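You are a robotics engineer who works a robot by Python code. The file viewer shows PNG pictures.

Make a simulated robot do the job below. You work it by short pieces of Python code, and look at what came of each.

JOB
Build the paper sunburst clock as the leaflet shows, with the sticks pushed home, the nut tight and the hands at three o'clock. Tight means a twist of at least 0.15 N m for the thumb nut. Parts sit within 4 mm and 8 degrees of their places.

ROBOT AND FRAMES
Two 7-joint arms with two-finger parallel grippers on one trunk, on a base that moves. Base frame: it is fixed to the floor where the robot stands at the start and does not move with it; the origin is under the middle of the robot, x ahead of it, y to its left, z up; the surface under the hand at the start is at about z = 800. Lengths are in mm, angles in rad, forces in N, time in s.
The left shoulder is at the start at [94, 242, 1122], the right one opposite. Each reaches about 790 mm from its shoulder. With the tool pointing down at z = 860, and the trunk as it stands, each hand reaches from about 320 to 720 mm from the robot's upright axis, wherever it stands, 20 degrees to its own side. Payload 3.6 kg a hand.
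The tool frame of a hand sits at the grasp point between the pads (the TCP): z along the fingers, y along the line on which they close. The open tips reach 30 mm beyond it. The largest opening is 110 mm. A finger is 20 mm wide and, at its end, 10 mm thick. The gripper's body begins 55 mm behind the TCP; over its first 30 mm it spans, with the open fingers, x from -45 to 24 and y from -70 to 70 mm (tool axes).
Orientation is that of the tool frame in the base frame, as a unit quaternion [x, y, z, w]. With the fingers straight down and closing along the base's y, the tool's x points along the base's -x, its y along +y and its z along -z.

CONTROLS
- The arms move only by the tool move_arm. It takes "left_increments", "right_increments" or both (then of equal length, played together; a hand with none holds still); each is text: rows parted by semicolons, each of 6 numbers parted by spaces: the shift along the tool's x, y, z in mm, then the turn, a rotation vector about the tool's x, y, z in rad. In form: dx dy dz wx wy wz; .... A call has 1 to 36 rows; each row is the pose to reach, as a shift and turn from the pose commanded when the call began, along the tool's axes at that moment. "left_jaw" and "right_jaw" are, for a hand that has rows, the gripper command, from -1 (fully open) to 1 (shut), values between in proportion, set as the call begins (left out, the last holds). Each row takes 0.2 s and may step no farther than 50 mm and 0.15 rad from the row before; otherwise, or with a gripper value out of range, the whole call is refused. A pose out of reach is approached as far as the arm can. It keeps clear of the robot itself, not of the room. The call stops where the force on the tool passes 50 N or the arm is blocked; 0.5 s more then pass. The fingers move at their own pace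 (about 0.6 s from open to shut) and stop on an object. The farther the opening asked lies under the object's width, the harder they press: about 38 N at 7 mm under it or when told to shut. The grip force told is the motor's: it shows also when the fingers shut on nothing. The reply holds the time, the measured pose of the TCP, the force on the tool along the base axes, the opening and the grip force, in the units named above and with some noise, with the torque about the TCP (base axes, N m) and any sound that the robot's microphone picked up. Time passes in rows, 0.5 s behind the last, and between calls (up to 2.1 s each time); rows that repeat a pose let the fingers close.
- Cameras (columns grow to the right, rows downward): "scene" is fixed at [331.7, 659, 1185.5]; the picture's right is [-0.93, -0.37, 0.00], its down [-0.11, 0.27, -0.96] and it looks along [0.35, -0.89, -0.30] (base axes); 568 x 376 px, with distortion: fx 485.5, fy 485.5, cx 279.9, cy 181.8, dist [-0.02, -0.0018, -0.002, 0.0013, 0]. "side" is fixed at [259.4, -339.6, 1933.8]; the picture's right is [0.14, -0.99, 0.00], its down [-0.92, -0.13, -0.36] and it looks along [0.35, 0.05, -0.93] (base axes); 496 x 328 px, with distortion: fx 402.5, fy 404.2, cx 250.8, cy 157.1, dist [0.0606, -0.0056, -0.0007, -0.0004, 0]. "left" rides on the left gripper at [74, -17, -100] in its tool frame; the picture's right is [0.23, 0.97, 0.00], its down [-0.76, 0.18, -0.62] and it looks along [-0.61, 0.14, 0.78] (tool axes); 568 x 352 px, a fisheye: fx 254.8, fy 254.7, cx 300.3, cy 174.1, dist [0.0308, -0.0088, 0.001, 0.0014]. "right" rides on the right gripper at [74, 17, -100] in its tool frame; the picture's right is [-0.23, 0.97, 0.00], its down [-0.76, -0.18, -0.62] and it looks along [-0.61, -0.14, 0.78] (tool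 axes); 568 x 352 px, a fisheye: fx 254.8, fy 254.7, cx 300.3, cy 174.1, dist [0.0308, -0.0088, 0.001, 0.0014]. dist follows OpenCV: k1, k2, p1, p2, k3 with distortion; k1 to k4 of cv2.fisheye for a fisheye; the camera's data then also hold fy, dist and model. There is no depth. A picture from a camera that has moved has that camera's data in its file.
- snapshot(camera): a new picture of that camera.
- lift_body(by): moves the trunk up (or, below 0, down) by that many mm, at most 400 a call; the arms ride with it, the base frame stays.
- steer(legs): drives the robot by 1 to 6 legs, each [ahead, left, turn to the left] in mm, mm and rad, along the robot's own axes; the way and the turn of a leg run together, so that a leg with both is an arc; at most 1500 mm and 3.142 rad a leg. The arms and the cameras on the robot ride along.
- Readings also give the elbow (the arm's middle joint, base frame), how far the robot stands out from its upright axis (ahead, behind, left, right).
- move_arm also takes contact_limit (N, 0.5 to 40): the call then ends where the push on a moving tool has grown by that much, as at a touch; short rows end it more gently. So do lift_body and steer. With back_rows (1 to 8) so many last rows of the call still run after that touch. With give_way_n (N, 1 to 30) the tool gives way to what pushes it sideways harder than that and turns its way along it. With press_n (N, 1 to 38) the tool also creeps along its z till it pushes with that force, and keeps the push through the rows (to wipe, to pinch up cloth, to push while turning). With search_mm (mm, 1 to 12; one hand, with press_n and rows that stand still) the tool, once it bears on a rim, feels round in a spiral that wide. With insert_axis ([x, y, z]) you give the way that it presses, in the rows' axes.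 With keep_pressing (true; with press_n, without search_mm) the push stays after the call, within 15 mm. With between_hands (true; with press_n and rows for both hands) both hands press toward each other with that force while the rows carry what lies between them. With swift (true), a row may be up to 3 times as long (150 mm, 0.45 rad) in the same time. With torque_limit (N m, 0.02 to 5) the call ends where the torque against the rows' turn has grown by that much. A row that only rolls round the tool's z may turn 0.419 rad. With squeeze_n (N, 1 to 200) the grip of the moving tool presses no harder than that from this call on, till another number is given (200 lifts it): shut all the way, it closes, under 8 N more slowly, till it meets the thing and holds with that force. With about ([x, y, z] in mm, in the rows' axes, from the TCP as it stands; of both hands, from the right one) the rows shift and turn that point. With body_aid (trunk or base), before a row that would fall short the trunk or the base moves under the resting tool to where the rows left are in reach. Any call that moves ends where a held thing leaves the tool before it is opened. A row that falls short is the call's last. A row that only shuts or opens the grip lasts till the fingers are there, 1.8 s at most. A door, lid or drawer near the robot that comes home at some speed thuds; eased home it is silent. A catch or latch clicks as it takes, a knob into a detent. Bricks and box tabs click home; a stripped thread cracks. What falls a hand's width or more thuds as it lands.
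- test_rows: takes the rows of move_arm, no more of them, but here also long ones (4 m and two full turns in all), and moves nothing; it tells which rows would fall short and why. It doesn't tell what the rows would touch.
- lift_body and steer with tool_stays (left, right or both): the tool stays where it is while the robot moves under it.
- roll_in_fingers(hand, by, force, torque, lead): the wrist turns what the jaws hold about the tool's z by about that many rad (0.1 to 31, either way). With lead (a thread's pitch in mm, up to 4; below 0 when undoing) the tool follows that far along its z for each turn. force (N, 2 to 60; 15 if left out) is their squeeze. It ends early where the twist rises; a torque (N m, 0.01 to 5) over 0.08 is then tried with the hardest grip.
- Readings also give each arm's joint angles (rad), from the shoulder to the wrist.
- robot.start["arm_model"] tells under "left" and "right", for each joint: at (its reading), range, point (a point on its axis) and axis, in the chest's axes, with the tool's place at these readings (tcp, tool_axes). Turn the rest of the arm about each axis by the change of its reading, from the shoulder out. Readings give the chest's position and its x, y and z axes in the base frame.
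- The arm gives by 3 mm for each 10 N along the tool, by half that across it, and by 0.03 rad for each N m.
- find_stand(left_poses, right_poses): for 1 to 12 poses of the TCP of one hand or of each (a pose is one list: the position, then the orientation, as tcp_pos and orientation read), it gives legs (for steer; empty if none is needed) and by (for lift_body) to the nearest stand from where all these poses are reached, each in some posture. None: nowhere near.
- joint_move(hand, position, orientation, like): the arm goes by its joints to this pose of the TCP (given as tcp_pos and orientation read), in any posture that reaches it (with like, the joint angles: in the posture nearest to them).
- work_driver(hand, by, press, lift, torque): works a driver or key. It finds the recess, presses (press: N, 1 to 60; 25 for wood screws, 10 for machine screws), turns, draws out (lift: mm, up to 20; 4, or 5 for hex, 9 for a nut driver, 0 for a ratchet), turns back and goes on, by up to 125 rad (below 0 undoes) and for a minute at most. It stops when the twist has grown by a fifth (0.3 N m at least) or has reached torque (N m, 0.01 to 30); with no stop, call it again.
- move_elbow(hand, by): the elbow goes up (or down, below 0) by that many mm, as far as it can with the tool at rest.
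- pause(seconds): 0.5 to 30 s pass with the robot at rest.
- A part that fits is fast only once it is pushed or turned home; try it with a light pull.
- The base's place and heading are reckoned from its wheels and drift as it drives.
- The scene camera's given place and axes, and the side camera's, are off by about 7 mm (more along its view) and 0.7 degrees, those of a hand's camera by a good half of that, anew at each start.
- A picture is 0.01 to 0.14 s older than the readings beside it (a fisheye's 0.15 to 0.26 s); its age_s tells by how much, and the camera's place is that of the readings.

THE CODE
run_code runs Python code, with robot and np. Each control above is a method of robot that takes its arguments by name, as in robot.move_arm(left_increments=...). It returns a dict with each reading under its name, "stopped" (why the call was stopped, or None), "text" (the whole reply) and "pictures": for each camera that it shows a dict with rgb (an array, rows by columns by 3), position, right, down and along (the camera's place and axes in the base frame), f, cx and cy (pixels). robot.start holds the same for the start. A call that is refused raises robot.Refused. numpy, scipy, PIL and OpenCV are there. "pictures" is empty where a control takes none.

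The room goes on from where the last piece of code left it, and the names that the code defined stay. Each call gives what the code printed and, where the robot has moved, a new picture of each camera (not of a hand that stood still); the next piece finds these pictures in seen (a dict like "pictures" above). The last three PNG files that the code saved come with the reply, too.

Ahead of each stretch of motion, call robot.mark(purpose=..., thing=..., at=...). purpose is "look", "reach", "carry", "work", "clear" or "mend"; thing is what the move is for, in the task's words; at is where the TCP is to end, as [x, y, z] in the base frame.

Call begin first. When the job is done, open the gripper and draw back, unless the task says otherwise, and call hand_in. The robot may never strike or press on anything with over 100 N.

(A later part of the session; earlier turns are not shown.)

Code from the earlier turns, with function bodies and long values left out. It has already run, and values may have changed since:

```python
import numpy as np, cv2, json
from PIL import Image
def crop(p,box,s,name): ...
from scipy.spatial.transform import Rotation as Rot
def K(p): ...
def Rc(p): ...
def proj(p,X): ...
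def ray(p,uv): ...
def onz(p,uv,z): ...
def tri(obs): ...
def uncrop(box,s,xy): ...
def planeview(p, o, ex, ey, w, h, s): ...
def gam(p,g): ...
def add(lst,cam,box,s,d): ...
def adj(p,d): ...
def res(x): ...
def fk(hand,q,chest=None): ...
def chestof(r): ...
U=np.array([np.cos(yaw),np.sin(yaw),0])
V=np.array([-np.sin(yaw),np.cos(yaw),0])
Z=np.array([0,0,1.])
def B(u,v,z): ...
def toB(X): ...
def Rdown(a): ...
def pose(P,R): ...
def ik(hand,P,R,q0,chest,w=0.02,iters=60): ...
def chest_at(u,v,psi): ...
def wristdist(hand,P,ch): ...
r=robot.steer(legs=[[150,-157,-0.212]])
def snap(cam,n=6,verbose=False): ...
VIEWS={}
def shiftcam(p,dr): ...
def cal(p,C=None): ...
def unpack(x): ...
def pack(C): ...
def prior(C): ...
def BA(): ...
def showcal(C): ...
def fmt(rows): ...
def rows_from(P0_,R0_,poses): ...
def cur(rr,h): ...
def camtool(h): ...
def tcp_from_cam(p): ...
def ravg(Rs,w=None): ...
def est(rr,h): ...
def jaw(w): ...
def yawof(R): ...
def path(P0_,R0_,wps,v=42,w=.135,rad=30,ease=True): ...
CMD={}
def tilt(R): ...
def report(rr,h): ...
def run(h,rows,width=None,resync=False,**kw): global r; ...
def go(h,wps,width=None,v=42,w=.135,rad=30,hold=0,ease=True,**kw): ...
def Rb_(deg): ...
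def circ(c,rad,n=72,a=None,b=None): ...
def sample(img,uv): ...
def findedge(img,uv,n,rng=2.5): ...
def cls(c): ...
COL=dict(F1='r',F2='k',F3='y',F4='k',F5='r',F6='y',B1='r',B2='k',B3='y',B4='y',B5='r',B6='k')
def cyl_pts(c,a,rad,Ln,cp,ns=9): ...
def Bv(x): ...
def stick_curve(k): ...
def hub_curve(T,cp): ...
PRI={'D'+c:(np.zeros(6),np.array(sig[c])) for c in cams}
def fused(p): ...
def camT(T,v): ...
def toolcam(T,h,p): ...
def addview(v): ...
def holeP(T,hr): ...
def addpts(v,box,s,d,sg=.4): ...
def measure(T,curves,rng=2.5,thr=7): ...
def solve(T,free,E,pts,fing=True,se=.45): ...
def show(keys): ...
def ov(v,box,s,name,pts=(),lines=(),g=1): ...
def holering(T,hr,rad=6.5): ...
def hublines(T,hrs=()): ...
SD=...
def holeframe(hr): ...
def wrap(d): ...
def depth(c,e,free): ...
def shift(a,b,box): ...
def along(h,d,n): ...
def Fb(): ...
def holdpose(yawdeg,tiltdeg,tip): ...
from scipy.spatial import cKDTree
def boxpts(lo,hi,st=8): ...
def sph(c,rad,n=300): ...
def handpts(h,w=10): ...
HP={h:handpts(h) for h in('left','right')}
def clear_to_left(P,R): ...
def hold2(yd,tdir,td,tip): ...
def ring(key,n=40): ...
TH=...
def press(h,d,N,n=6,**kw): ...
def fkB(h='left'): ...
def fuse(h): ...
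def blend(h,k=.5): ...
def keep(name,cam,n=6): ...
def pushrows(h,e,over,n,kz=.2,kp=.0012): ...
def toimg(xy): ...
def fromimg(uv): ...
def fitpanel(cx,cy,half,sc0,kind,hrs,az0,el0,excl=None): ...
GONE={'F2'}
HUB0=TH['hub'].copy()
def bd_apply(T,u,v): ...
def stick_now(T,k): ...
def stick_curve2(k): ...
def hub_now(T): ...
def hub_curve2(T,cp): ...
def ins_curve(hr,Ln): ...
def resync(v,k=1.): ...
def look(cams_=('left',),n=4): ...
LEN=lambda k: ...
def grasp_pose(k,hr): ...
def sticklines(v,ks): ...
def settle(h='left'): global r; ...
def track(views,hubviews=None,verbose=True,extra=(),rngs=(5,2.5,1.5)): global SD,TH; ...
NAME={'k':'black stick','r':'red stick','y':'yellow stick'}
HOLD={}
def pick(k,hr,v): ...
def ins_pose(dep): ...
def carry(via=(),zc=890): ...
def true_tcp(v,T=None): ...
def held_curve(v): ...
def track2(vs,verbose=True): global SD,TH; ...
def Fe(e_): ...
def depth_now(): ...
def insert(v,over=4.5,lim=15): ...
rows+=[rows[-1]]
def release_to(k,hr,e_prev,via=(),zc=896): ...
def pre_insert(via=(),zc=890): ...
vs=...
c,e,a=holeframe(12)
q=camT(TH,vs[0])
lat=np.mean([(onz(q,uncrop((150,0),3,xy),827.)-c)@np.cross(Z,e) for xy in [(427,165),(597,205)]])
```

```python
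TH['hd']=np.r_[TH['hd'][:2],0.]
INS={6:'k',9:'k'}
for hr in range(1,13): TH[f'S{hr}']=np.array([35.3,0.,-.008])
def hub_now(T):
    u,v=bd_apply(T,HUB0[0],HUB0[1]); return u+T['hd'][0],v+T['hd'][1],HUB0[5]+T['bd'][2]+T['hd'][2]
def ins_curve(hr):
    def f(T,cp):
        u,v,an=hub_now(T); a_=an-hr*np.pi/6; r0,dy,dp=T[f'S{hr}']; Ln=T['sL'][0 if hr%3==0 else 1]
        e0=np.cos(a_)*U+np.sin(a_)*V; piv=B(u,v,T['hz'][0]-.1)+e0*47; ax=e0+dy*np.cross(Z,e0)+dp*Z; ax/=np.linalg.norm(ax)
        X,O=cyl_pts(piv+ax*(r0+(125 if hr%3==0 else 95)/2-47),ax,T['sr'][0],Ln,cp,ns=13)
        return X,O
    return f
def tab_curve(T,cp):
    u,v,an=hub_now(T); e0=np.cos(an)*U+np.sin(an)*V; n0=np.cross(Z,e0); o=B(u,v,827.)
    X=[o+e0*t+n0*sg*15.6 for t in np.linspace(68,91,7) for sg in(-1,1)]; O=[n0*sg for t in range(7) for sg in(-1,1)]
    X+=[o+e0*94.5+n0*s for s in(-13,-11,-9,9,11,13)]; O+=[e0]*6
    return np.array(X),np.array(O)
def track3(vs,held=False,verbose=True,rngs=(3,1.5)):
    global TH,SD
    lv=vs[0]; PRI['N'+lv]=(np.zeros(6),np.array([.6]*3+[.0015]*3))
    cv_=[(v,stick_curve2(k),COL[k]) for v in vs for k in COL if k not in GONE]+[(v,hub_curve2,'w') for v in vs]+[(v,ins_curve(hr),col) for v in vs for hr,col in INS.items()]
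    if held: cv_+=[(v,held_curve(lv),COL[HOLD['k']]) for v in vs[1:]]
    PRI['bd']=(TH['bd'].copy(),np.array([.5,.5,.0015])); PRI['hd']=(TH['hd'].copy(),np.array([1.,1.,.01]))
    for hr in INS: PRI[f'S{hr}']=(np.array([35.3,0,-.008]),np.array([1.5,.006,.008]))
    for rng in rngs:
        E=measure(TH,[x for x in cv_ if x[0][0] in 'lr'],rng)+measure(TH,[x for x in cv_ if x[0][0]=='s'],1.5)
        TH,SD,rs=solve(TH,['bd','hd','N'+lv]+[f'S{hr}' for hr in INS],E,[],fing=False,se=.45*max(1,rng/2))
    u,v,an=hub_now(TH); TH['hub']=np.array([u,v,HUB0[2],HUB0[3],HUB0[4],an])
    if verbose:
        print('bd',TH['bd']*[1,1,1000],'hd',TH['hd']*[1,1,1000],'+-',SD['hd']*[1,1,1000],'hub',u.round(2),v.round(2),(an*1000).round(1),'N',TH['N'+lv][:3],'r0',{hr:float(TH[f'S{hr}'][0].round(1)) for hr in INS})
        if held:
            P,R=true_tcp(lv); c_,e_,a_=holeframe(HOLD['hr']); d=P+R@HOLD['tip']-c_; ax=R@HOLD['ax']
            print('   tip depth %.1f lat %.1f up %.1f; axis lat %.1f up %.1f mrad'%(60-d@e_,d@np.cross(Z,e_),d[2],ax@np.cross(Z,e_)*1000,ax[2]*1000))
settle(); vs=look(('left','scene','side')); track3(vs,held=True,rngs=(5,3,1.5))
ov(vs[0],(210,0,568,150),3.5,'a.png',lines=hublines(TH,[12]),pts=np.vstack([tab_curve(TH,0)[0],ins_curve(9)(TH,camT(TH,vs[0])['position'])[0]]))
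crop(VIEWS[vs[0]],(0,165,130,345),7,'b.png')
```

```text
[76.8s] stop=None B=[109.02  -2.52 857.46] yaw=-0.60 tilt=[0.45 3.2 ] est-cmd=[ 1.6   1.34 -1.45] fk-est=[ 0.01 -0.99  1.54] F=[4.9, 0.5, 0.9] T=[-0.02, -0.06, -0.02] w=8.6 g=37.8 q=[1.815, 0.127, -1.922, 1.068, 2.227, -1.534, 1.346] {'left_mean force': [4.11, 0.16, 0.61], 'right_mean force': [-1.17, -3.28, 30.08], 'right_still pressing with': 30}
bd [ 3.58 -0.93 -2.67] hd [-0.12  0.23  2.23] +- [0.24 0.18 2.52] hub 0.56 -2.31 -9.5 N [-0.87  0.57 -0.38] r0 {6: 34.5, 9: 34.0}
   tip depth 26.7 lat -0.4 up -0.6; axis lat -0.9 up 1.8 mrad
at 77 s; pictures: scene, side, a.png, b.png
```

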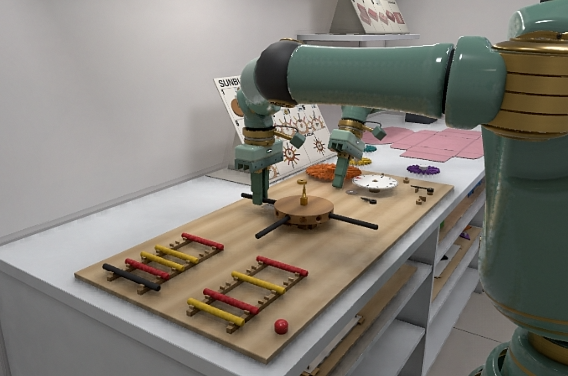

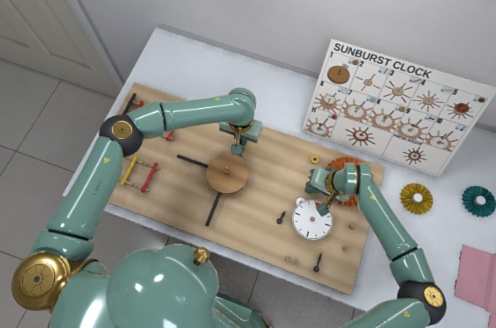

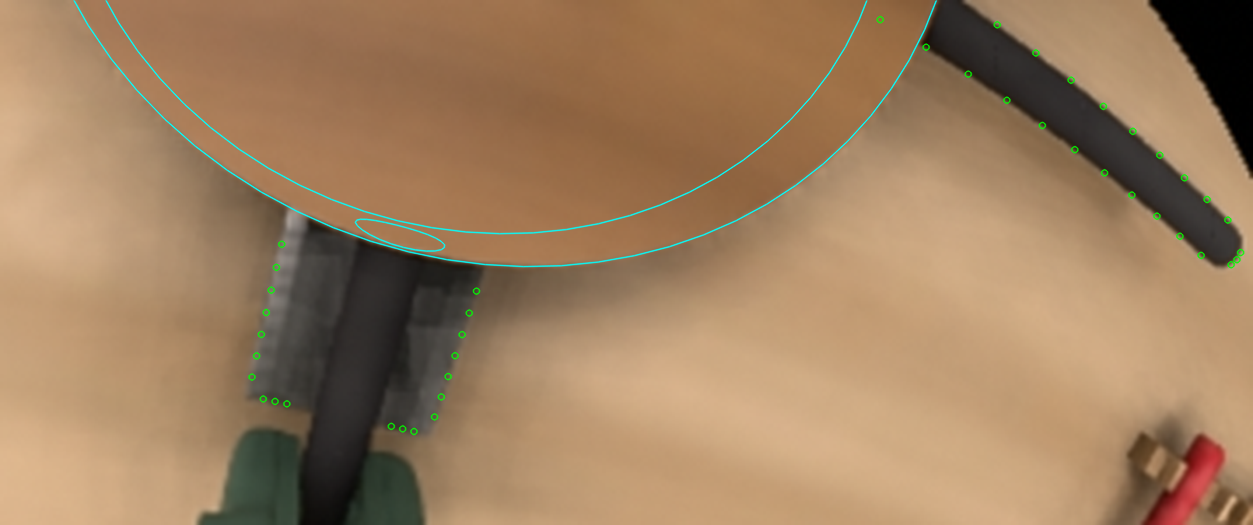

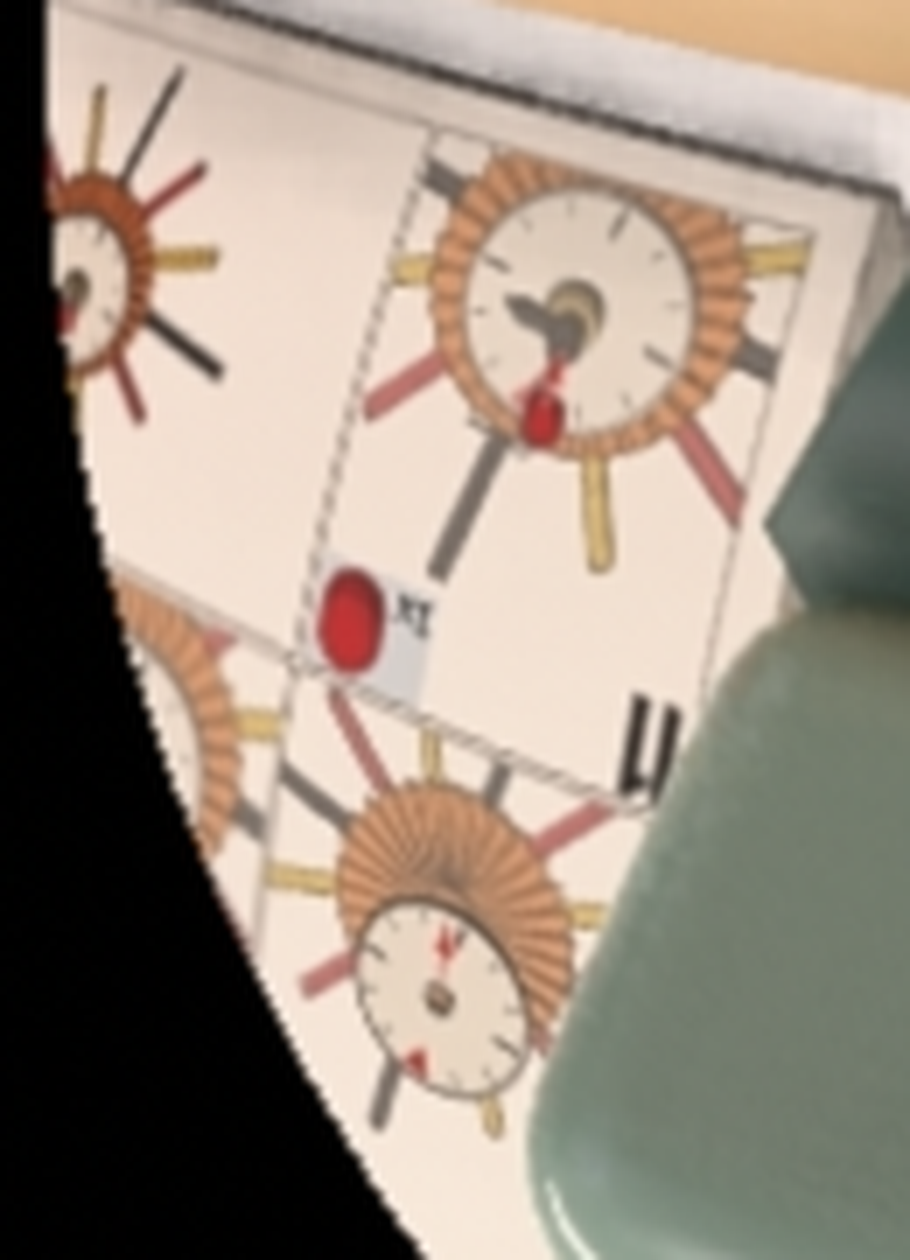

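```python
BOT=26.
def insert(v,over=3.4,lim=15):
    CMD['left']=true_tcp(v); hr=HOLD['hr']
    deps=[-4.5,-2,1,5,10,15,20,24,BOT+1,BOT+over]
    ps=[ins_pose(d) for d in deps]; ps=[(P-Z*.12*max(0,d-BOT),R) for (P,R),d in zip(ps,deps)]
    robot.mark(purpose='work',thing=NAME[COL[HOLD['k']]],at=list(ins_pose(BOT)[0]))
    run('left',rows_from(*CMD['left'],ps),contact_limit=lim)
    e_=holeframe(hr)[1]; print('F',Fe(e_),'depth',depth_now())
    return depth_now()[0]>24.3 and Fe(e_)[0]>3 and not r['stopped']
def release_to(k,hr,via=(),zc=896):
    e_prev=holeframe(HOLD['hr'])[1]; INS[HOLD['hr']]=COL[HOLD['k']]
    P,R=CMD['left']; Pm,_=fuse('left')
    G,Rg=grasp_pose(k,hr); back=P+e_prev*((Pm-P)@e_prev+.5)
    pre=rows_from(P,R,[((P+back)/2,R),(back,R)])
    up=back.copy(); up[2]=zc
    rows=path(back,R,[(up,R)]+list(via)+[(G+Z*50,Rg),(G+Z*34,Rg)],rad=24)
    rows=pre+[np.r_[x[:3]+pre[-1][:3],x[3:]] for x in rows]
    assert clearance(rows,False,23)
    robot.mark(purpose='reach',thing=NAME[COL[k]],at=list(G))
    run('left',rows,width=23); settle()
    vs=look(('left','scene','side')); track3(vs,rngs=(4,2.5,1.5)); print('at',toB(true_tcp(vs[0])[0]),'want',toB(grasp_pose(k,hr)[0]))
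    return vs
def clearance(rows,held,w_=10):
    P0_,R0_=CMD['left']; Pr,Rr_=cur(r,'right'); TR=cKDTree(Pr+HP['right']@Rr_.T); pts=handpts('left',w_)
    if held: pts=np.vstack([pts,[HOLD['tip']-HOLD['ax']*t+np.array([0,0,5]) for t in np.linspace(0,LEN(HOLD['k']),12)]])
    hc=B(TH['hub'][0],TH['hub'][1],0); ds=[];dr=[];dl=[]
    rows=np.array([np.zeros(6)]+list(rows))
    for s in np.arange(0,len(rows)-1,.34):
        i=int(s); x=rows[i]+(rows[i+1]-rows[i])*(s-i)
        X=P0_+R0_@x[:3]+pts@(R0_@Rot.from_rotvec(x[3:]).as_matrix()).T
        ds.append(np.hypot(np.maximum(np.hypot(*(X-hc)[:,:2].T)-6,0),np.maximum(X[:,2]-891,0)).min()); dr.append(TR.query(X)[0].min())
    t=robot.test_rows(left_increments=fmt(rows[1:]))['text']
    print('   clear: spindle %d right hand %d rows %d |'%(min(ds),min(dr),len(rows)-1),t[:160])
    return min(ds)>15 and min(dr)>15 and t.startswith('every row')
def pre_insert(via=(),zc=890):
    P,R=CMD['left']; Pi,Ri=ins_pose(-7); up=P.copy(); up[2]=zc; ab=Pi.copy(); ab[2]=max(zc,Pi[2]+30)
    rows=path(P,R,[(up,R)]+list(via)+[(ab,Ri),(Pi,Ri)],rad=22)
    assert clearance(rows,True)
    robot.mark(purpose='carry',thing=NAME[COL[HOLD['k']]],at=list(Pi))
    run('left',rows); settle()
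    vs=look(('left','scene','side')); track3(vs,held=True)
    hr=HOLD['hr']
    ov(vs[0],(130,0,480,230),2.5,'a.png',lines=hublines(TH,[hr]))
    return vs
vs=release_to('B6',3)
if pick('B6',3,vs[0]): vs=pre_insert(via=[(B(62,0,895),Rb_(-68))])
```

```text
clear: spindle 54 right hand 130 rows 14 | every row is in reach
[81.4s] stop=None B=[ 73.94 367.5  878.66] yaw=-0.63 tilt=[-0.54  2.25] est-cmd=[ 0.93  0.16 -0.91] fk-est=[-2.4   0.48  0.8 ] F=[0.3, 0.1, -0.1] T=[0.01, -0.01, 0.01] w=22.4 g=0.0 q=[1.88, 0.981, -1.913, 1.33, 2.166, -1.597, 0.791] {'right_still pressing with': 30, "left joints allow a turn about the tool's z of": [3.84, -2.443]}
[81.9s] stop=None B=[ 74.28 367.55 878.16] yaw=-0.64 tilt=[-0.59  2.32] est-cmd=[ 1.27  0.14 -1.41] fk-est=[-2.54 -0.06  0.43] F=[0.0, 0.8, -0.6] T=[-0.01, 0.02, 0.03] w=22.4 g=0.1 q=[1.878, 0.979, -1.913, 1.328, 2.166, -1.595, 0.789] {'left_mean force': [-0.13, -0.04, -0.14], 'right_mean force': [-0.6, -3.37, 29.75], 'right_still pressing with': 30}
bd [ 3.56 -0.94 -2.95] hd [0.14 0.01 4.25] +- [0.27 0.19 2.53] hub 0.8 -2.54 -7.8 N [-0.26  0.28  0.1 ] r0 {6: 34.6, 9: 34.9, 12: 34.4}
at [ 73.77 367.04 878.37] want [ 73.15 367.12 845.57]
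[83.0s] stop=None B=[ 73.38 365.76 846.4 ] yaw=-0.69 tilt=[-1.99  2.38] est-cmd=[-0.06 -1.37  0.83] fk-est=[-1.87 -0.14 -1.05] F=[0.0, 0.8, -0.7] T=[0.01, 0.0, -0.02] w=22.4 g=0.0 q=[1.801, 0.962, -1.906, 1.304, 2.114, -1.513, 0.754] {'right_still pressing with': 30, "left joints allow a turn about the tool's z of": [3.84, -2.443]}
[83.5s] stop=None B=[ 73.13 367.86 845.08] yaw=-0.74 tilt=[-1.44  0.38] est-cmd=[ 0.14  0.73 -0.49] fk-est=[-1.82 -0.77 -0.12] F=[0.0, 1.4, 0.3] T=[0.05, 0.02, -0.03] w=8.6 g=37.4 q=[1.799, 0.965, -1.904, 1.304, 2.11, -1.51, 0.75] {'left_mean force': [0.04, 0.36, 0.42], 'right_mean force': [-0.78, -3.21, 29.73], 'right_still pressing with': 30, "left joints allow a turn about the tool's z of": [3.84, -2.443]}
in hand: tip [47.27  0.   22.39] pitch -0.23346295469196274 N [-0.05 -0.01  0.09] lat 0.16671391292599752
   clear: spindle 17 right hand 41 rows 15 | every row is in reach
[87.0s] stop=None B=[   0.2  -118.42  859.57] yaw=-90.30 tilt=[1.98 4.15] est-cmd=[ 0.57 -2.13  0.09] fk-est=[-2.05  0.46 -0.22] F=[1.2, -0.2, 0.0] T=[0.02, -0.02, 0.01] w=8.6 g=38.5 q=[1.723, -0.017, -1.744, 1.335, 2.066, -1.67, 0.286] {'right_still pressing with': 30, "left joints allow a turn about the tool's z of": [3.491, -3.316]}
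[87.5s] stop=None B=[   0.41 -118.28  859.92] yaw=-90.20 tilt=[1.92 4.08] est-cmd=[ 0.81 -2.03  0.44] fk-est=[-2.1   0.07  0.4 ] F=[0.7, -0.3, -1.0] T=[0.0, -0.02, -0.01] w=8.6 g=37.7 q=[1.724, -0.016, -1.742, 1.335, 2.068, -1.67, 0.286] {'left_mean force': [-0.32, -0.31, 0.37], 'right_mean force': [-0.87, -2.43, 29.31], 'right_still pressing with': 30}
bd [ 3.31 -0.82 -2.88] hd [0.25 0.01 4.36] +- [0.28 0.19 2.48] hub 0.65 -2.42 -7.6 N [0.88 0.79 0.53] r0 {6: 34.6, 9: 35.6, 12: 34.3}
   tip depth -9.4 lat 0.9 up 0.7; axis lat -4.8 up -0.1 mrad
at 87 s; pictures: scene, left, side, a.png
```

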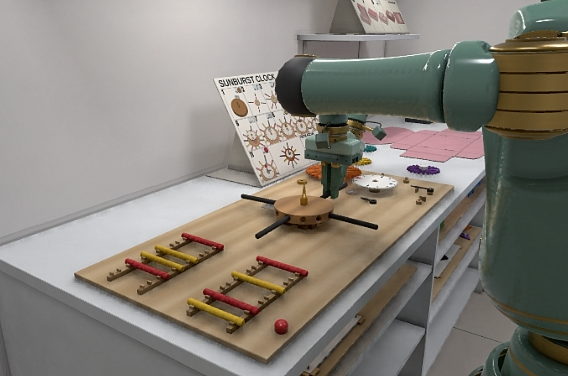

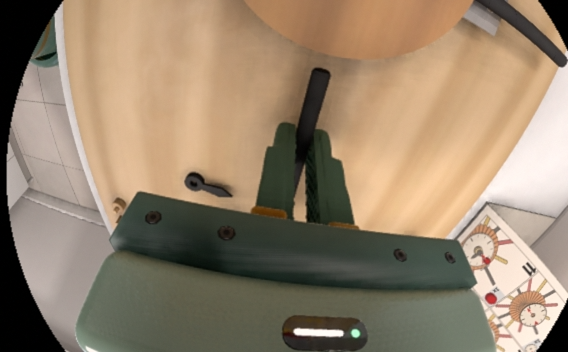

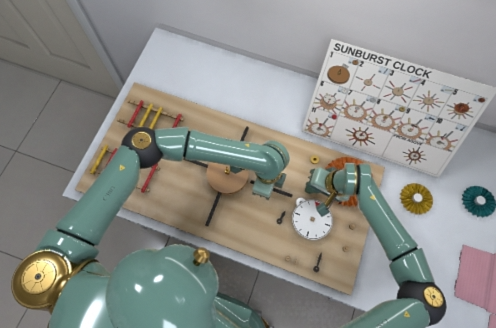

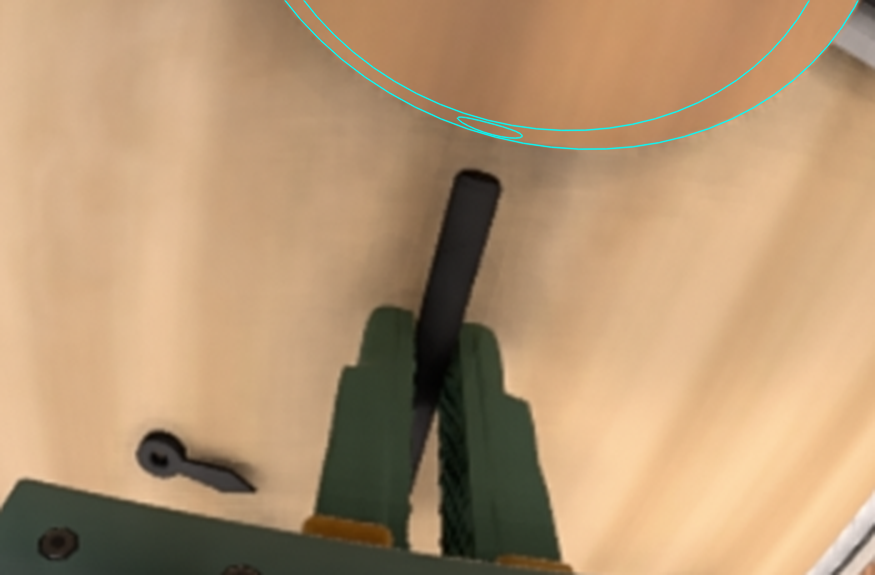

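```python
assert insert(vs[0])
vs=release_to('F1',4,via=[(B(-62,-10,898),Rb_(-55))])
if pick('F1',4,vs[0]): vs=pre_insert(via=[(B(-84,20,892),Rb_(-75))])
```

```text
[89.7s] stop=None B=[ -1.71 -81.45 860.67] yaw=-90.83 tilt=[-6.14  3.65] est-cmd=[-1.96 -0.75  1.59] fk-est=[ 0.78 -0.73 -0.09] F=[-1.6, -7.1, 0.4] T=[-0.12, 0.04, 0.01] w=8.6 g=37.8 q=[1.731, 0.11, -1.744, 1.473, 2.044, -1.656, 0.284] {'right_still pressing with': 30, "left joints allow a turn about the tool's z of": [3.491, -3.316]}
F [ 7.28 -0.01  0.4 ] depth [27.9  -1.17  0.83]
   clear: spindle 19 right hand 77 rows 16 | every row is in reach
[94.4s] stop=None B=[-84.42 210.8  880.06] yaw=-0.64 tilt=[-4.14 -1.63] est-cmd=[-0.28  2.71  0.49] fk-est=[-0.73 -0.56 -0.68] F=[0.3, -1.1, -0.4] T=[0.0, 0.02, -0.02] w=23.8 g=0.1 q=[2.068, 1.063, -2.105, 2.224, 1.948, -1.497, 1.559] {'right_still pressing with': 30, "left joints allow a turn about the tool's z of": [4.712, -1.571]}
[94.9s] stop=None B=[-84.39 210.6  880.39] yaw=-0.67 tilt=[-2.73 -3.12] est-cmd=[-0.29  2.51  0.82] fk-est=[-0.31 -0.2  -0.34] F=[0.5, 0.2, 0.1] T=[0.01, -0.05, 0.03] w=23.8 g=0.0 q=[2.07, 1.063, -2.105, 2.224, 1.948, -1.499, 1.559] {'left_mean force': [0.01, 0.02, 0.05], 'right_mean force': [-0.54, -3.34, 29.19], 'right_still pressing with': 30}
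bd [ 3.37 -0.9  -3.41] hd [ 0.24 -0.27  4.25] +- [0.22 0.16 2.1 ] hub 0.71 -2.78 -8.2 N [-0.87 -0.12  0.14] r0 {6: 34.5, 9: 34.2, 12: 34.5, 3: 34.4}
at [-84.41 209.61 880.01] want [-83.4  208.18 845.57]
[96.0s] stop=None B=[-83.67 209.12 844.61] yaw=-0.67 tilt=[-2.16 -2.98] est-cmd=[-0.07  0.98 -0.96] fk-est=[0.14 0.04 0.05] F=[0.9, -0.3, 0.2] T=[0.03, 0.01, 0.0] w=23.8 g=0.1 q=[1.969, 1.037, -2.117, 2.189, 1.831, -1.424, 1.552] {'right_still pressing with': 30, "left joints allow a turn about the tool's z of": [4.538, -1.396]}
[96.5s] stop=None B=[-82.73 208.42 845.17] yaw=-0.61 tilt=[ 4.02 -1.11] est-cmd=[ 0.71  0.09 -0.4 ] fk-est=[-0.3   1.02 -0.79] F=[0.5, 0.6, 0.7] T=[0.03, -0.04, 0.01] w=8.7 g=37.7 q=[1.97, 1.03, -2.119, 2.185, 1.836, -1.431, 1.555] {'left_mean force': [-0.12, 0.06, 0.19], 'right_mean force': [-0.69, -2.95, 29.28], 'right_still pressing with': 30, "left joints allow a turn about the tool's z of": [4.538, -1.396]}
in hand: tip [48.29  0.   22.45] pitch -0.2953217695476088 N [-0.14  0.06 -0.09] lat 0.008265098261832218
   clear: spindle 48 right hand 46 rows 19 | every row is in reach
[100.7s] stop=None B=[ -58.67 -101.48  857.78] yaw=-120.48 tilt=[-1.44  2.67] est-cmd=[-0.64 -0.17 -1.76] fk-est=[ 0.58 -0.78  0.58] F=[0.2, -0.2, 0.6] T=[0.01, 0.0, 0.0] w=8.7 g=38.0 q=[1.71, 0.08, -1.731, 1.639, 2.005, -1.688, -0.017] {'right_still pressing with': 30, "left joints allow a turn about the tool's z of": [3.142, -3.84]}
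[101.2s] stop=None B=[ -58.78 -101.31  857.93] yaw=-120.45 tilt=[-1.37  2.54] est-cmd=[-0.72  0.03 -1.62] fk-est=[ 0.15 -0.43 -0.15] F=[-0.3, 0.5, 0.6] T=[0.01, -0.03, -0.05] w=8.7 g=38.2 q=[1.71, 0.08, -1.733, 1.641, 2.005, -1.689, -0.017] {'left_mean force': [-0.11, -0.11, -0.14], 'right_mean force': [-0.37, -3.03, 28.74], 'right_still pressing with': 30}
bd [ 3.34 -0.82 -3.17] hd [-0.06 -0.08  4.19] +- [0.3  0.21 2.15] hub 0.37 -2.5 -8.1 N [ 1.82  1.09 -0.31] r0 {6: 34.1, 9: 35.2, 12: 34.8, 3: 34.1}
   tip depth -7.2 lat 1.4 up -0.8; axis lat -0.5 up -2.2 mrad
at 101 s; pictures: scene, left, side, a.png
```

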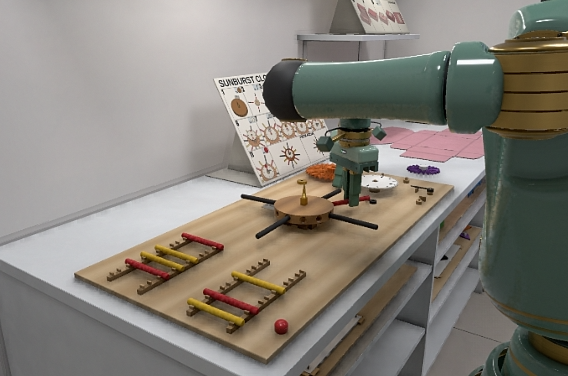

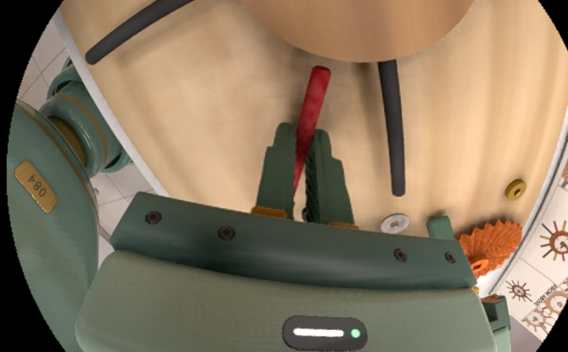

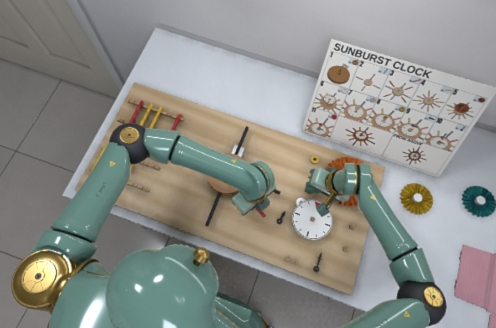

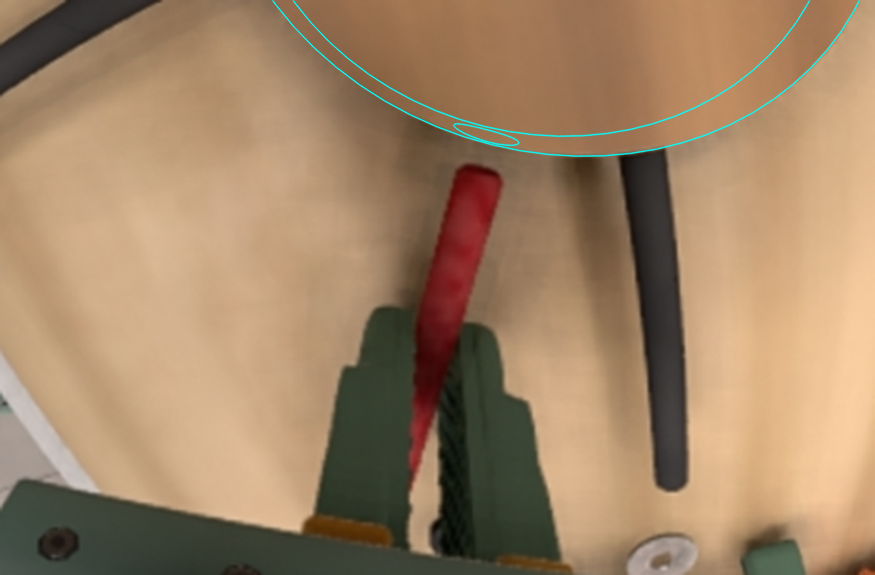

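```python
assert insert(vs[0])
vs=release_to('F5',7,via=[(B(-75,10,898),Rb_(-85))])
if pick('F5',7,vs[0]): vs=pre_insert()
```

```text
[103.6s] stop=None B=[-42.2  -71.29 860.29] yaw=-120.77 tilt=[-1.21  3.54] est-cmd=[-2.68 -0.22  1.16] fk-est=[1.05 0.03 1.71] F=[-5.1, -7.8, 0.4] T=[-0.15, 0.09, 0.0] w=8.7 g=37.8 q=[1.712, 0.175, -1.724, 1.672, 2.007, -1.693, -0.082] {'right_still pressing with': 30, "left joints allow a turn about the tool's z of": [3.142, -3.84]}
F [9.19 1.54 0.4 ] depth [27.59 -1.38  1.15]
   clear: spindle 32 right hand 61 rows 20 | every row is in reach
[108.2s] stop=None B=[-83.9  340.57 880.4 ] yaw=-0.73 tilt=[ 1.66 -3.77] est-cmd=[-0.42  4.39  0.83] fk-est=[-2.2  -1.64  0.37] F=[0.4, 0.5, -0.7] T=[-0.01, -0.04, 0.01] w=23.5 g=0.0 q=[2.035, 1.421, -2.03, 2.089, 1.993, -1.644, 1.15] {'right_still pressing with': 30, "left joints allow a turn about the tool's z of": [4.189, -1.745]}
[108.7s] stop=None B=[-83.87 340.35 880.53] yaw=-0.76 tilt=[ 1.83 -4.09] est-cmd=[-0.43  4.16  0.96] fk-est=[-1.42 -1.28  0.88] F=[0.3, -0.8, 0.4] T=[0.0, 0.04, 0.02] w=23.5 g=0.1 q=[2.037, 1.421, -2.03, 2.089, 1.991, -1.644, 1.15] {'left_mean force': [-0.08, -0.1, 0.14], 'right_mean force': [-0.81, -3.11, 29.77], 'right_still pressing with': 30}
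bd [ 3.3  -0.82 -3.86] hd [ 0.7  -0.14  4.72] +- [0.27 0.18 2.02] hub 1.09 -2.57 -8.2 N [-0.43 -0.43  0.01] r0 {6: 34.3, 9: 34.7, 12: 32.8, 3: 34.5, 4: 34.2}
at [-84.48 339.25 880.53] want [-82.38 336.43 845.57]
[110.0s] stop=None B=[-83.14 336.63 845.21] yaw=-0.69 tilt=[-0.92  3.19] est-cmd=[-0.7   0.36 -0.36] fk-est=[-0.69 -1.69  0.01] F=[0.4, 0.4, -0.1] T=[0.0, 0.04, -0.01] w=23.5 g=0.0 q=[1.941, 1.379, -2.053, 2.053, 1.892, -1.515, 1.114] {'right_still pressing with': 30, "left joints allow a turn about the tool's z of": [4.014, -1.92]}
[110.6s] stop=None B=[-82.41 337.6  844.86] yaw=-0.59 tilt=[-2.18  1.6 ] est-cmd=[ 0.22  1.15 -0.71] fk-est=[-1.28 -1.93  0.9 ] F=[-0.3, 0.6, 0.4] T=[0.03, 0.0, 0.05] w=8.2 g=38.1 q=[1.943, 1.381, -2.053, 2.053, 1.892, -1.515, 1.114] {'left_mean force': [-0.09, 0.85, -0.06], 'right_mean force': [-0.56, -3.57, 29.26], 'right_still pressing with': 30, "left joints allow a turn about the tool's z of": [4.014, -1.92]}
in hand: tip [-47.31   0.    22.38] pitch -1.490697778135312 N [-0.12 -0.03  0.13] lat -0.03751417345406769
   clear: spindle 61 right hand 208 rows 10 | every row is in reach
[113.0s] stop=None B=[-94.98  56.98 861.57] yaw=-30.39 tilt=[0.47 0.13] est-cmd=[2.57 0.41 2.02] fk-est=[-2.03 -0.67  1.4 ] F=[-0.1, -0.8, -0.3] T=[-0.02, 0.01, 0.02] w=8.4 g=38.0 q=[1.918, 0.555, -1.969, 2.154, 1.913, -1.466, 1.484] {'right_still pressing with': 30, "left joints allow a turn about the tool's z of": [4.712, -1.571]}
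[113.5s] stop=None B=[-95.09  57.17 861.84] yaw=-30.39 tilt=[ 0.51 -0.2 ] est-cmd=[2.51 0.61 2.29] fk-est=[-2.13 -1.09  1.29] F=[-0.2, 0.3, 0.4] T=[0.0, 0.0, 0.01] w=8.4 g=38.5 q=[1.918, 0.555, -1.969, 2.154, 1.913, -1.466, 1.484] {'left_mean force': [-0.32, 0.26, 0.04], 'right_mean force': [-0.46, -1.31, 29.49], 'right_still pressing with': 30}
bd [ 3.27 -0.81 -3.8 ] hd [ 0.65 -0.    5.68] +- [0.28 0.18 2.11] hub 1.0 -2.42 -7.2 N [-0.56  0.32  0.92] r0 {6: 34.5, 9: 35.3, 12: 34.5, 3: 34.9, 4: 34.3}
   tip depth -5.0 lat -1.4 up 2.3; axis lat 0.3 up 1.6 mrad
at 113 s; pictures: scene, left, side, a.png
```

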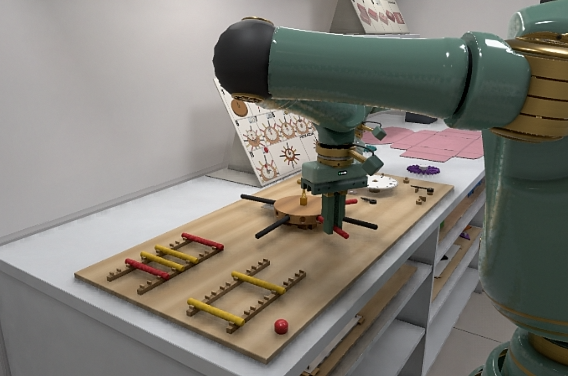

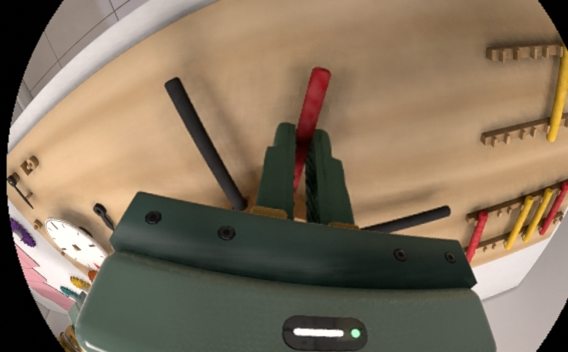

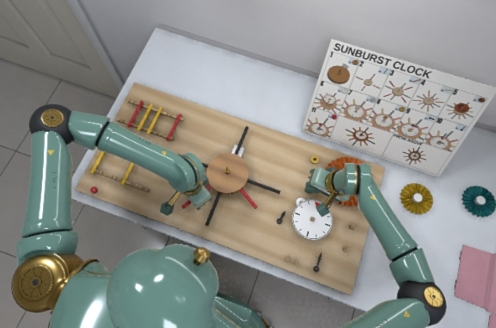

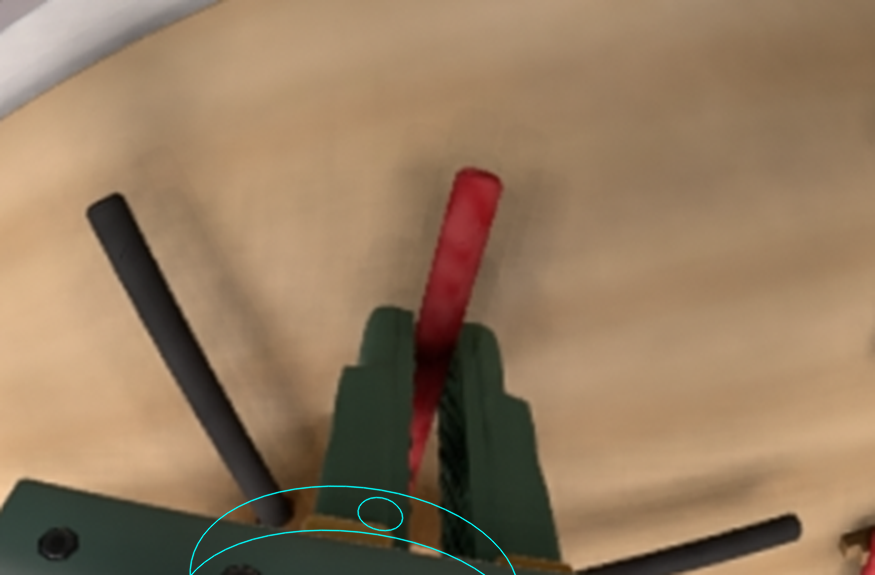

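```python
assert insert(vs[0])
vs=release_to('B5',10)
if pick('B5',10,vs[0]): vs=pre_insert()
```

```text
[115.8s] stop=None B=[-69.32  38.56 858.82] yaw=-30.27 tilt=[3.18 1.84] est-cmd=[-2.76  2.19 -0.32] fk-est=[-0.78  0.46 -0.25] F=[-6.4, 8.6, 3.4] T=[0.14, 0.08, 0.02] w=8.4 g=38.5 q=[1.897, 0.483, -1.948, 2.019, 1.955, -1.471, 1.419] {'right_still pressing with': 30, "left joints allow a turn about the tool's z of": [4.887, -1.92]}
F [10.53 -2.    3.4 ] depth [25.53  0.18 -0.92]
   clear: spindle 35 right hand 176 rows 13 | every row is in reach
[118.9s] stop=None B=[ 86.69 337.02 877.18] yaw=-0.57 tilt=[3.22 2.84] est-cmd=[-0.72  2.08 -2.39] fk-est=[-0.91 -1.73  0.31] F=[0.8, 0.1, 0.5] T=[0.01, -0.01, 0.0] w=22.4 g=0.1 q=[1.897, 0.899, -1.944, 1.316, 2.182, -1.578, 0.841] {'right_still pressing with': 30, "left joints allow a turn about the tool's z of": [4.014, -2.269]}
[119.4s] stop=None B=[ 86.64 336.79 877.12] yaw=-0.56 tilt=[4.24 1.17] est-cmd=[-0.81  1.86 -2.45] fk-est=[-0.9  -2.03  0.27] F=[0.1, -0.7, 0.1] T=[-0.02, -0.02, 0.01] w=22.4 g=0.0 q=[1.897, 0.899, -1.944, 1.318, 2.18, -1.576, 0.843] {'left_mean force': [-0.06, 0.0, -0.44], 'right_mean force': [-1.32, -2.11, 29.58], 'right_still pressing with': 30}
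bd [ 3.16 -0.75 -3.76] hd [ 0.98 -0.66  3.38] +- [0.28 0.19 1.91] hub 1.23 -3.02 -9.5 N [-0.61  0.52  0.34] r0 {6: 34.4, 9: 34.8, 12: 34.4, 3: 34.9, 4: 34.3, 7: 34.4}
at [ 87.27 335.5  877.28] want [ 87.71 335.2  845.57]
[120.3s] stop=None B=[ 87.52 334.17 846.19] yaw=-0.54 tilt=[3.75 2.59] est-cmd=[-0.4  -0.96  0.62] fk-est=[-0.82 -1.1   0.11] F=[0.4, 0.5, -0.9] T=[0.03, 0.05, 0.01] w=22.4 g=0.1 q=[1.826, 0.881, -1.937, 1.292, 2.129, -1.504, 0.813] {'right_still pressing with': 30, "left joints allow a turn about the tool's z of": [3.84, -2.443]}
[120.9s] stop=None B=[ 86.75 335.63 845.72] yaw=-0.62 tilt=[3.97 0.53] est-cmd=[-0.84  0.62  0.15] fk-est=[-0.5  -1.02  0.84] F=[0.2, 2.6, 1.2] T=[0.04, -0.04, -0.02] w=8.6 g=38.4 q=[1.826, 0.885, -1.936, 1.293, 2.128, -1.503, 0.813] {'left_mean force': [0.5, 1.58, 0.95], 'right_mean force': [-1.46, -2.58, 29.59], 'right_still pressing with': 30, "left joints allow a turn about the tool's z of": [3.84, -2.443]}
in hand: tip [46.91  0.   23.58] pitch -1.2673045738171056 N [-0.05  0.04 -0.1 ] lat -0.35805029430800267
   clear: spindle 59 right hand 197 rows 11 | every row is in reach
[123.5s] stop=None B=[ 60.18  94.71 860.97] yaw=59.63 tilt=[1.   1.42] est-cmd=[ 1.34 -1.82  0.35] fk-est=[-1.17 -0.73  0.76] F=[1.0, -0.8, 0.5] T=[0.05, -0.02, 0.03] w=8.6 g=37.9 q=[1.998, 0.443, -2.128, 1.539, 2.178, -1.33, 2.403] {'right_still pressing with': 30, "left joints allow a turn about the tool's z of": [5.76, -0.873]}
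[124.0s] stop=None B=[ 60.1   94.66 861.37] yaw=59.60 tilt=[0.89 1.2 ] est-cmd=[ 1.25 -1.86  0.75] fk-est=[-1.02 -0.31  1.21] F=[0.1, 1.7, 1.0] T=[0.01, 0.01, 0.0] w=8.6 g=38.3 q=[2.0, 0.445, -2.128, 1.541, 2.178, -1.33, 2.402] {'left_mean force': [-0.11, 0.12, -0.05], 'right_mean force': [-1.26, -1.91, 29.07], 'right_still pressing with': 30}
bd [ 3.44 -0.74 -3.26] hd [ 0.65 -0.68  2.04] +- [0.28 0.17 1.64] hub 1.19 -3.03 -10.3 N [-0.59 -0.48 -1.33] r0 {6: 34.4, 9: 34.1, 12: 34.5, 3: 34.7, 4: 34.3, 7: 33.9}
   tip depth -5.9 lat -1.9 up 1.8; axis lat -5.0 up -2.5 mrad
at 124 s; pictures: scene, left, side, a.png
```

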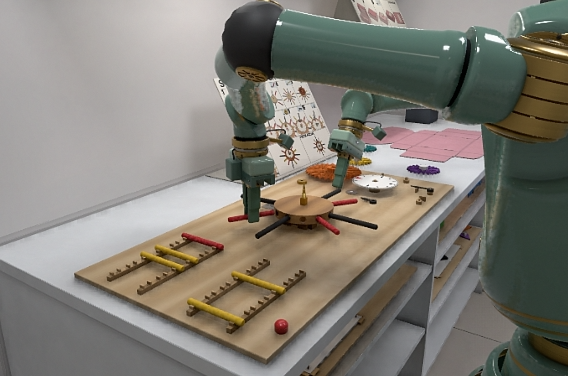

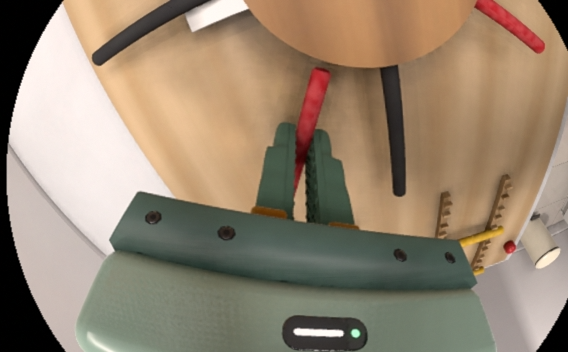

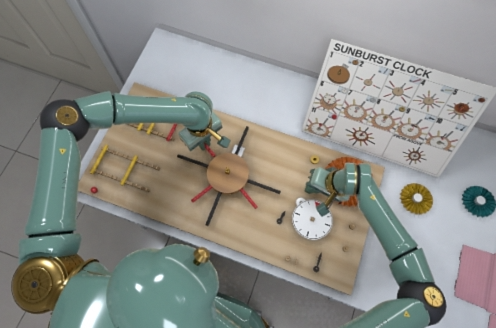

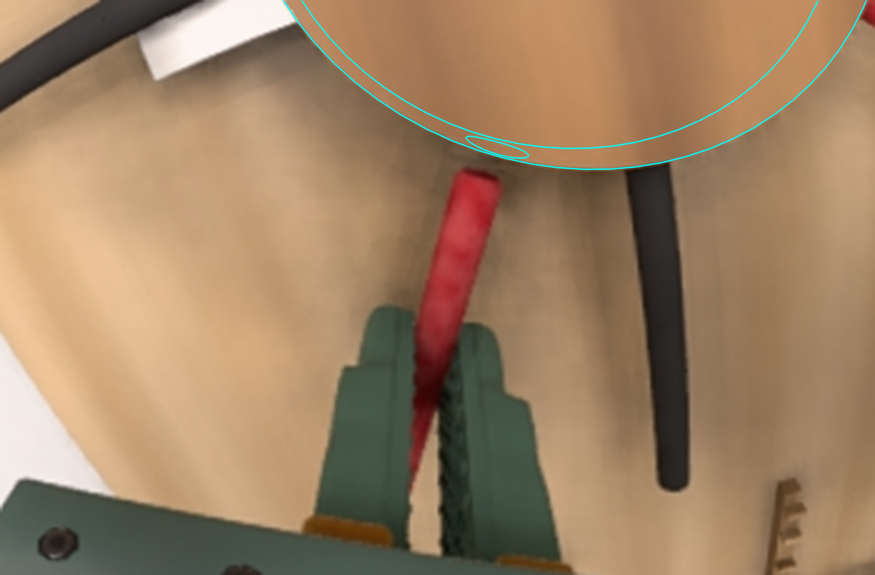

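```python
assert insert(vs[0])
vs=release_to('B1',1)
if pick('B1',1,vs[0]): vs=pre_insert()
```

```text
[126.4s] stop=None B=[ 41.08  68.19 860.39] yaw=59.35 tilt=[ 1.44 -1.61] est-cmd=[1.37 4.28 0.18] fk-est=[-0.87 -0.64 -0.09] F=[2.9, 4.1, 0.5] T=[0.1, -0.05, -0.01] w=8.6 g=38.2 q=[2.009, 0.4, -2.131, 1.602, 2.155, -1.304, 2.492] {'right_still pressing with': 30, "left joints allow a turn about the tool's z of": [5.934, -0.698]}
F [4.98 0.66 0.5 ] depth [25.61  1.99 -0.4 ]
   clear: spindle 52 right hand 166 rows 12 | every row is in reach
[129.1s] stop=None B=[ 87.   208.78 878.07] yaw=-0.67 tilt=[-8.76  4.99] est-cmd=[ 0.61  1.78 -1.51] fk-est=[-0.43  0.6   1.25] F=[0.4, -0.2, -0.1] T=[0.02, -0.02, 0.01] w=22.6 g=0.0 q=[1.892, 0.71, -1.925, 1.445, 2.159, -1.552, 1.145] {'right_still pressing with': 30, "left joints allow a turn about the tool's z of": [4.363, -2.094]}
[129.6s] stop=None B=[ 86.94 208.76 878.2 ] yaw=-0.57 tilt=[-7.54  3.47] est-cmd=[ 0.55  1.77 -1.38] fk-est=[-0.12  0.52  1.2 ] F=[0.0, 0.7, -0.1] T=[0.01, 0.01, -0.03] w=22.6 g=0.0 q=[1.892, 0.71, -1.925, 1.445, 2.157, -1.55, 1.148] {'left_mean force': [-0.24, -0.18, -0.06], 'right_mean force': [-1.6, -2.45, 29.55], 'right_still pressing with': 30}
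bd [ 3.4  -0.82 -3.84] hd [-0.08 -0.49  5.44] +- [0.23 0.17 1.69] hub 0.41 -2.91 -7.5 N [-0.02 -0.22 -0.07] r0 {6: 34.3, 9: 34.5, 12: 34.4, 3: 34.7, 4: 34.4, 7: 33.9, 10: 34.4}
at [ 86.7  208.91 878.55] want [ 86.86 206.78 845.57]
[130.7s] stop=None B=[ 87.06 207.09 844.45] yaw=-0.45 tilt=[ 4.9  -0.96] est-cmd=[ 0.26  0.26 -1.12] fk-est=[-0.41  0.4   0.77] F=[0.3, 0.3, -0.8] T=[-0.01, 0.03, -0.03] w=22.6 g=0.1 q=[1.822, 0.688, -1.929, 1.419, 2.086, -1.489, 1.136] {'right_still pressing with': 30, "left joints allow a turn about the tool's z of": [4.363, -2.094]}
[131.3s] stop=None B=[ 86.87 207.24 844.52] yaw=-0.58 tilt=[ 3.24 -3.79] est-cmd=[ 0.11  0.44 -1.05] fk-est=[ 0.   -0.25  1.54] F=[0.3, -0.1, -0.6] T=[-0.01, 0.01, 0.0] w=8.6 g=37.6 q=[1.824, 0.689, -1.929, 1.422, 2.084, -1.487, 1.136] {'left_mean force': [-0.12, 0.2, -0.1], 'right_mean force': [-1.61, -1.76, 29.48], 'right_still pressing with': 30, "left joints allow a turn about the tool's z of": [4.363, -2.094]}
in hand: tip [47.43  0.   22.36] pitch 3.1274940113568883 N [-0.06 -0.06 -0.09] lat -0.12098469725306597
   clear: spindle 48 right hand 62 rows 10 | every row is in reach
[133.7s] stop=None B=[100.12 -61.76 857.8 ] yaw=-30.41 tilt=[-4.84  0.69] est-cmd=[-0.   -0.83 -1.81] fk-est=[-0.21 -0.99  1.25] F=[0.5, -0.5, 0.0] T=[0.02, 0.02, -0.02] w=8.6 g=38.3 q=[1.745, -0.021, -1.806, 0.937, 2.173, -1.623, 0.904] {'right_still pressing with': 30, "left joints allow a turn about the tool's z of": [4.014, -2.443]}
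[134.2s] stop=None B=[100.01 -61.61 858.12] yaw=-30.39 tilt=[-5.3  -0.36] est-cmd=[-0.08 -0.67 -1.5 ] fk-est=[-0.1  -0.58  1.05] F=[0.7, -0.2, -0.3] T=[0.0, 0.01, -0.02] w=8.6 g=38.2 q=[1.745, -0.019, -1.806, 0.939, 2.173, -1.623, 0.906] {'left_mean force': [0.04, -0.19, -0.24], 'right_mean force': [-0.89, -1.57, 29.05], 'right_still pressing with': 30}
bd [ 3.42 -0.8  -2.84] hd [-0.1  -0.33  3.29] +- [0.32 0.2  1.73] hub 0.41 -2.75 -8.6 N [-0.78  1.12  0.42] r0 {6: 34.3, 9: 34.3, 12: 34.5, 3: 34.8, 4: 34.6, 7: 34.0, 10: 34.0}
   tip depth -9.9 lat -1.1 up -0.7; axis lat -2.4 up -2.1 mrad
at 134 s; pictures: scene, left, side, a.png
```

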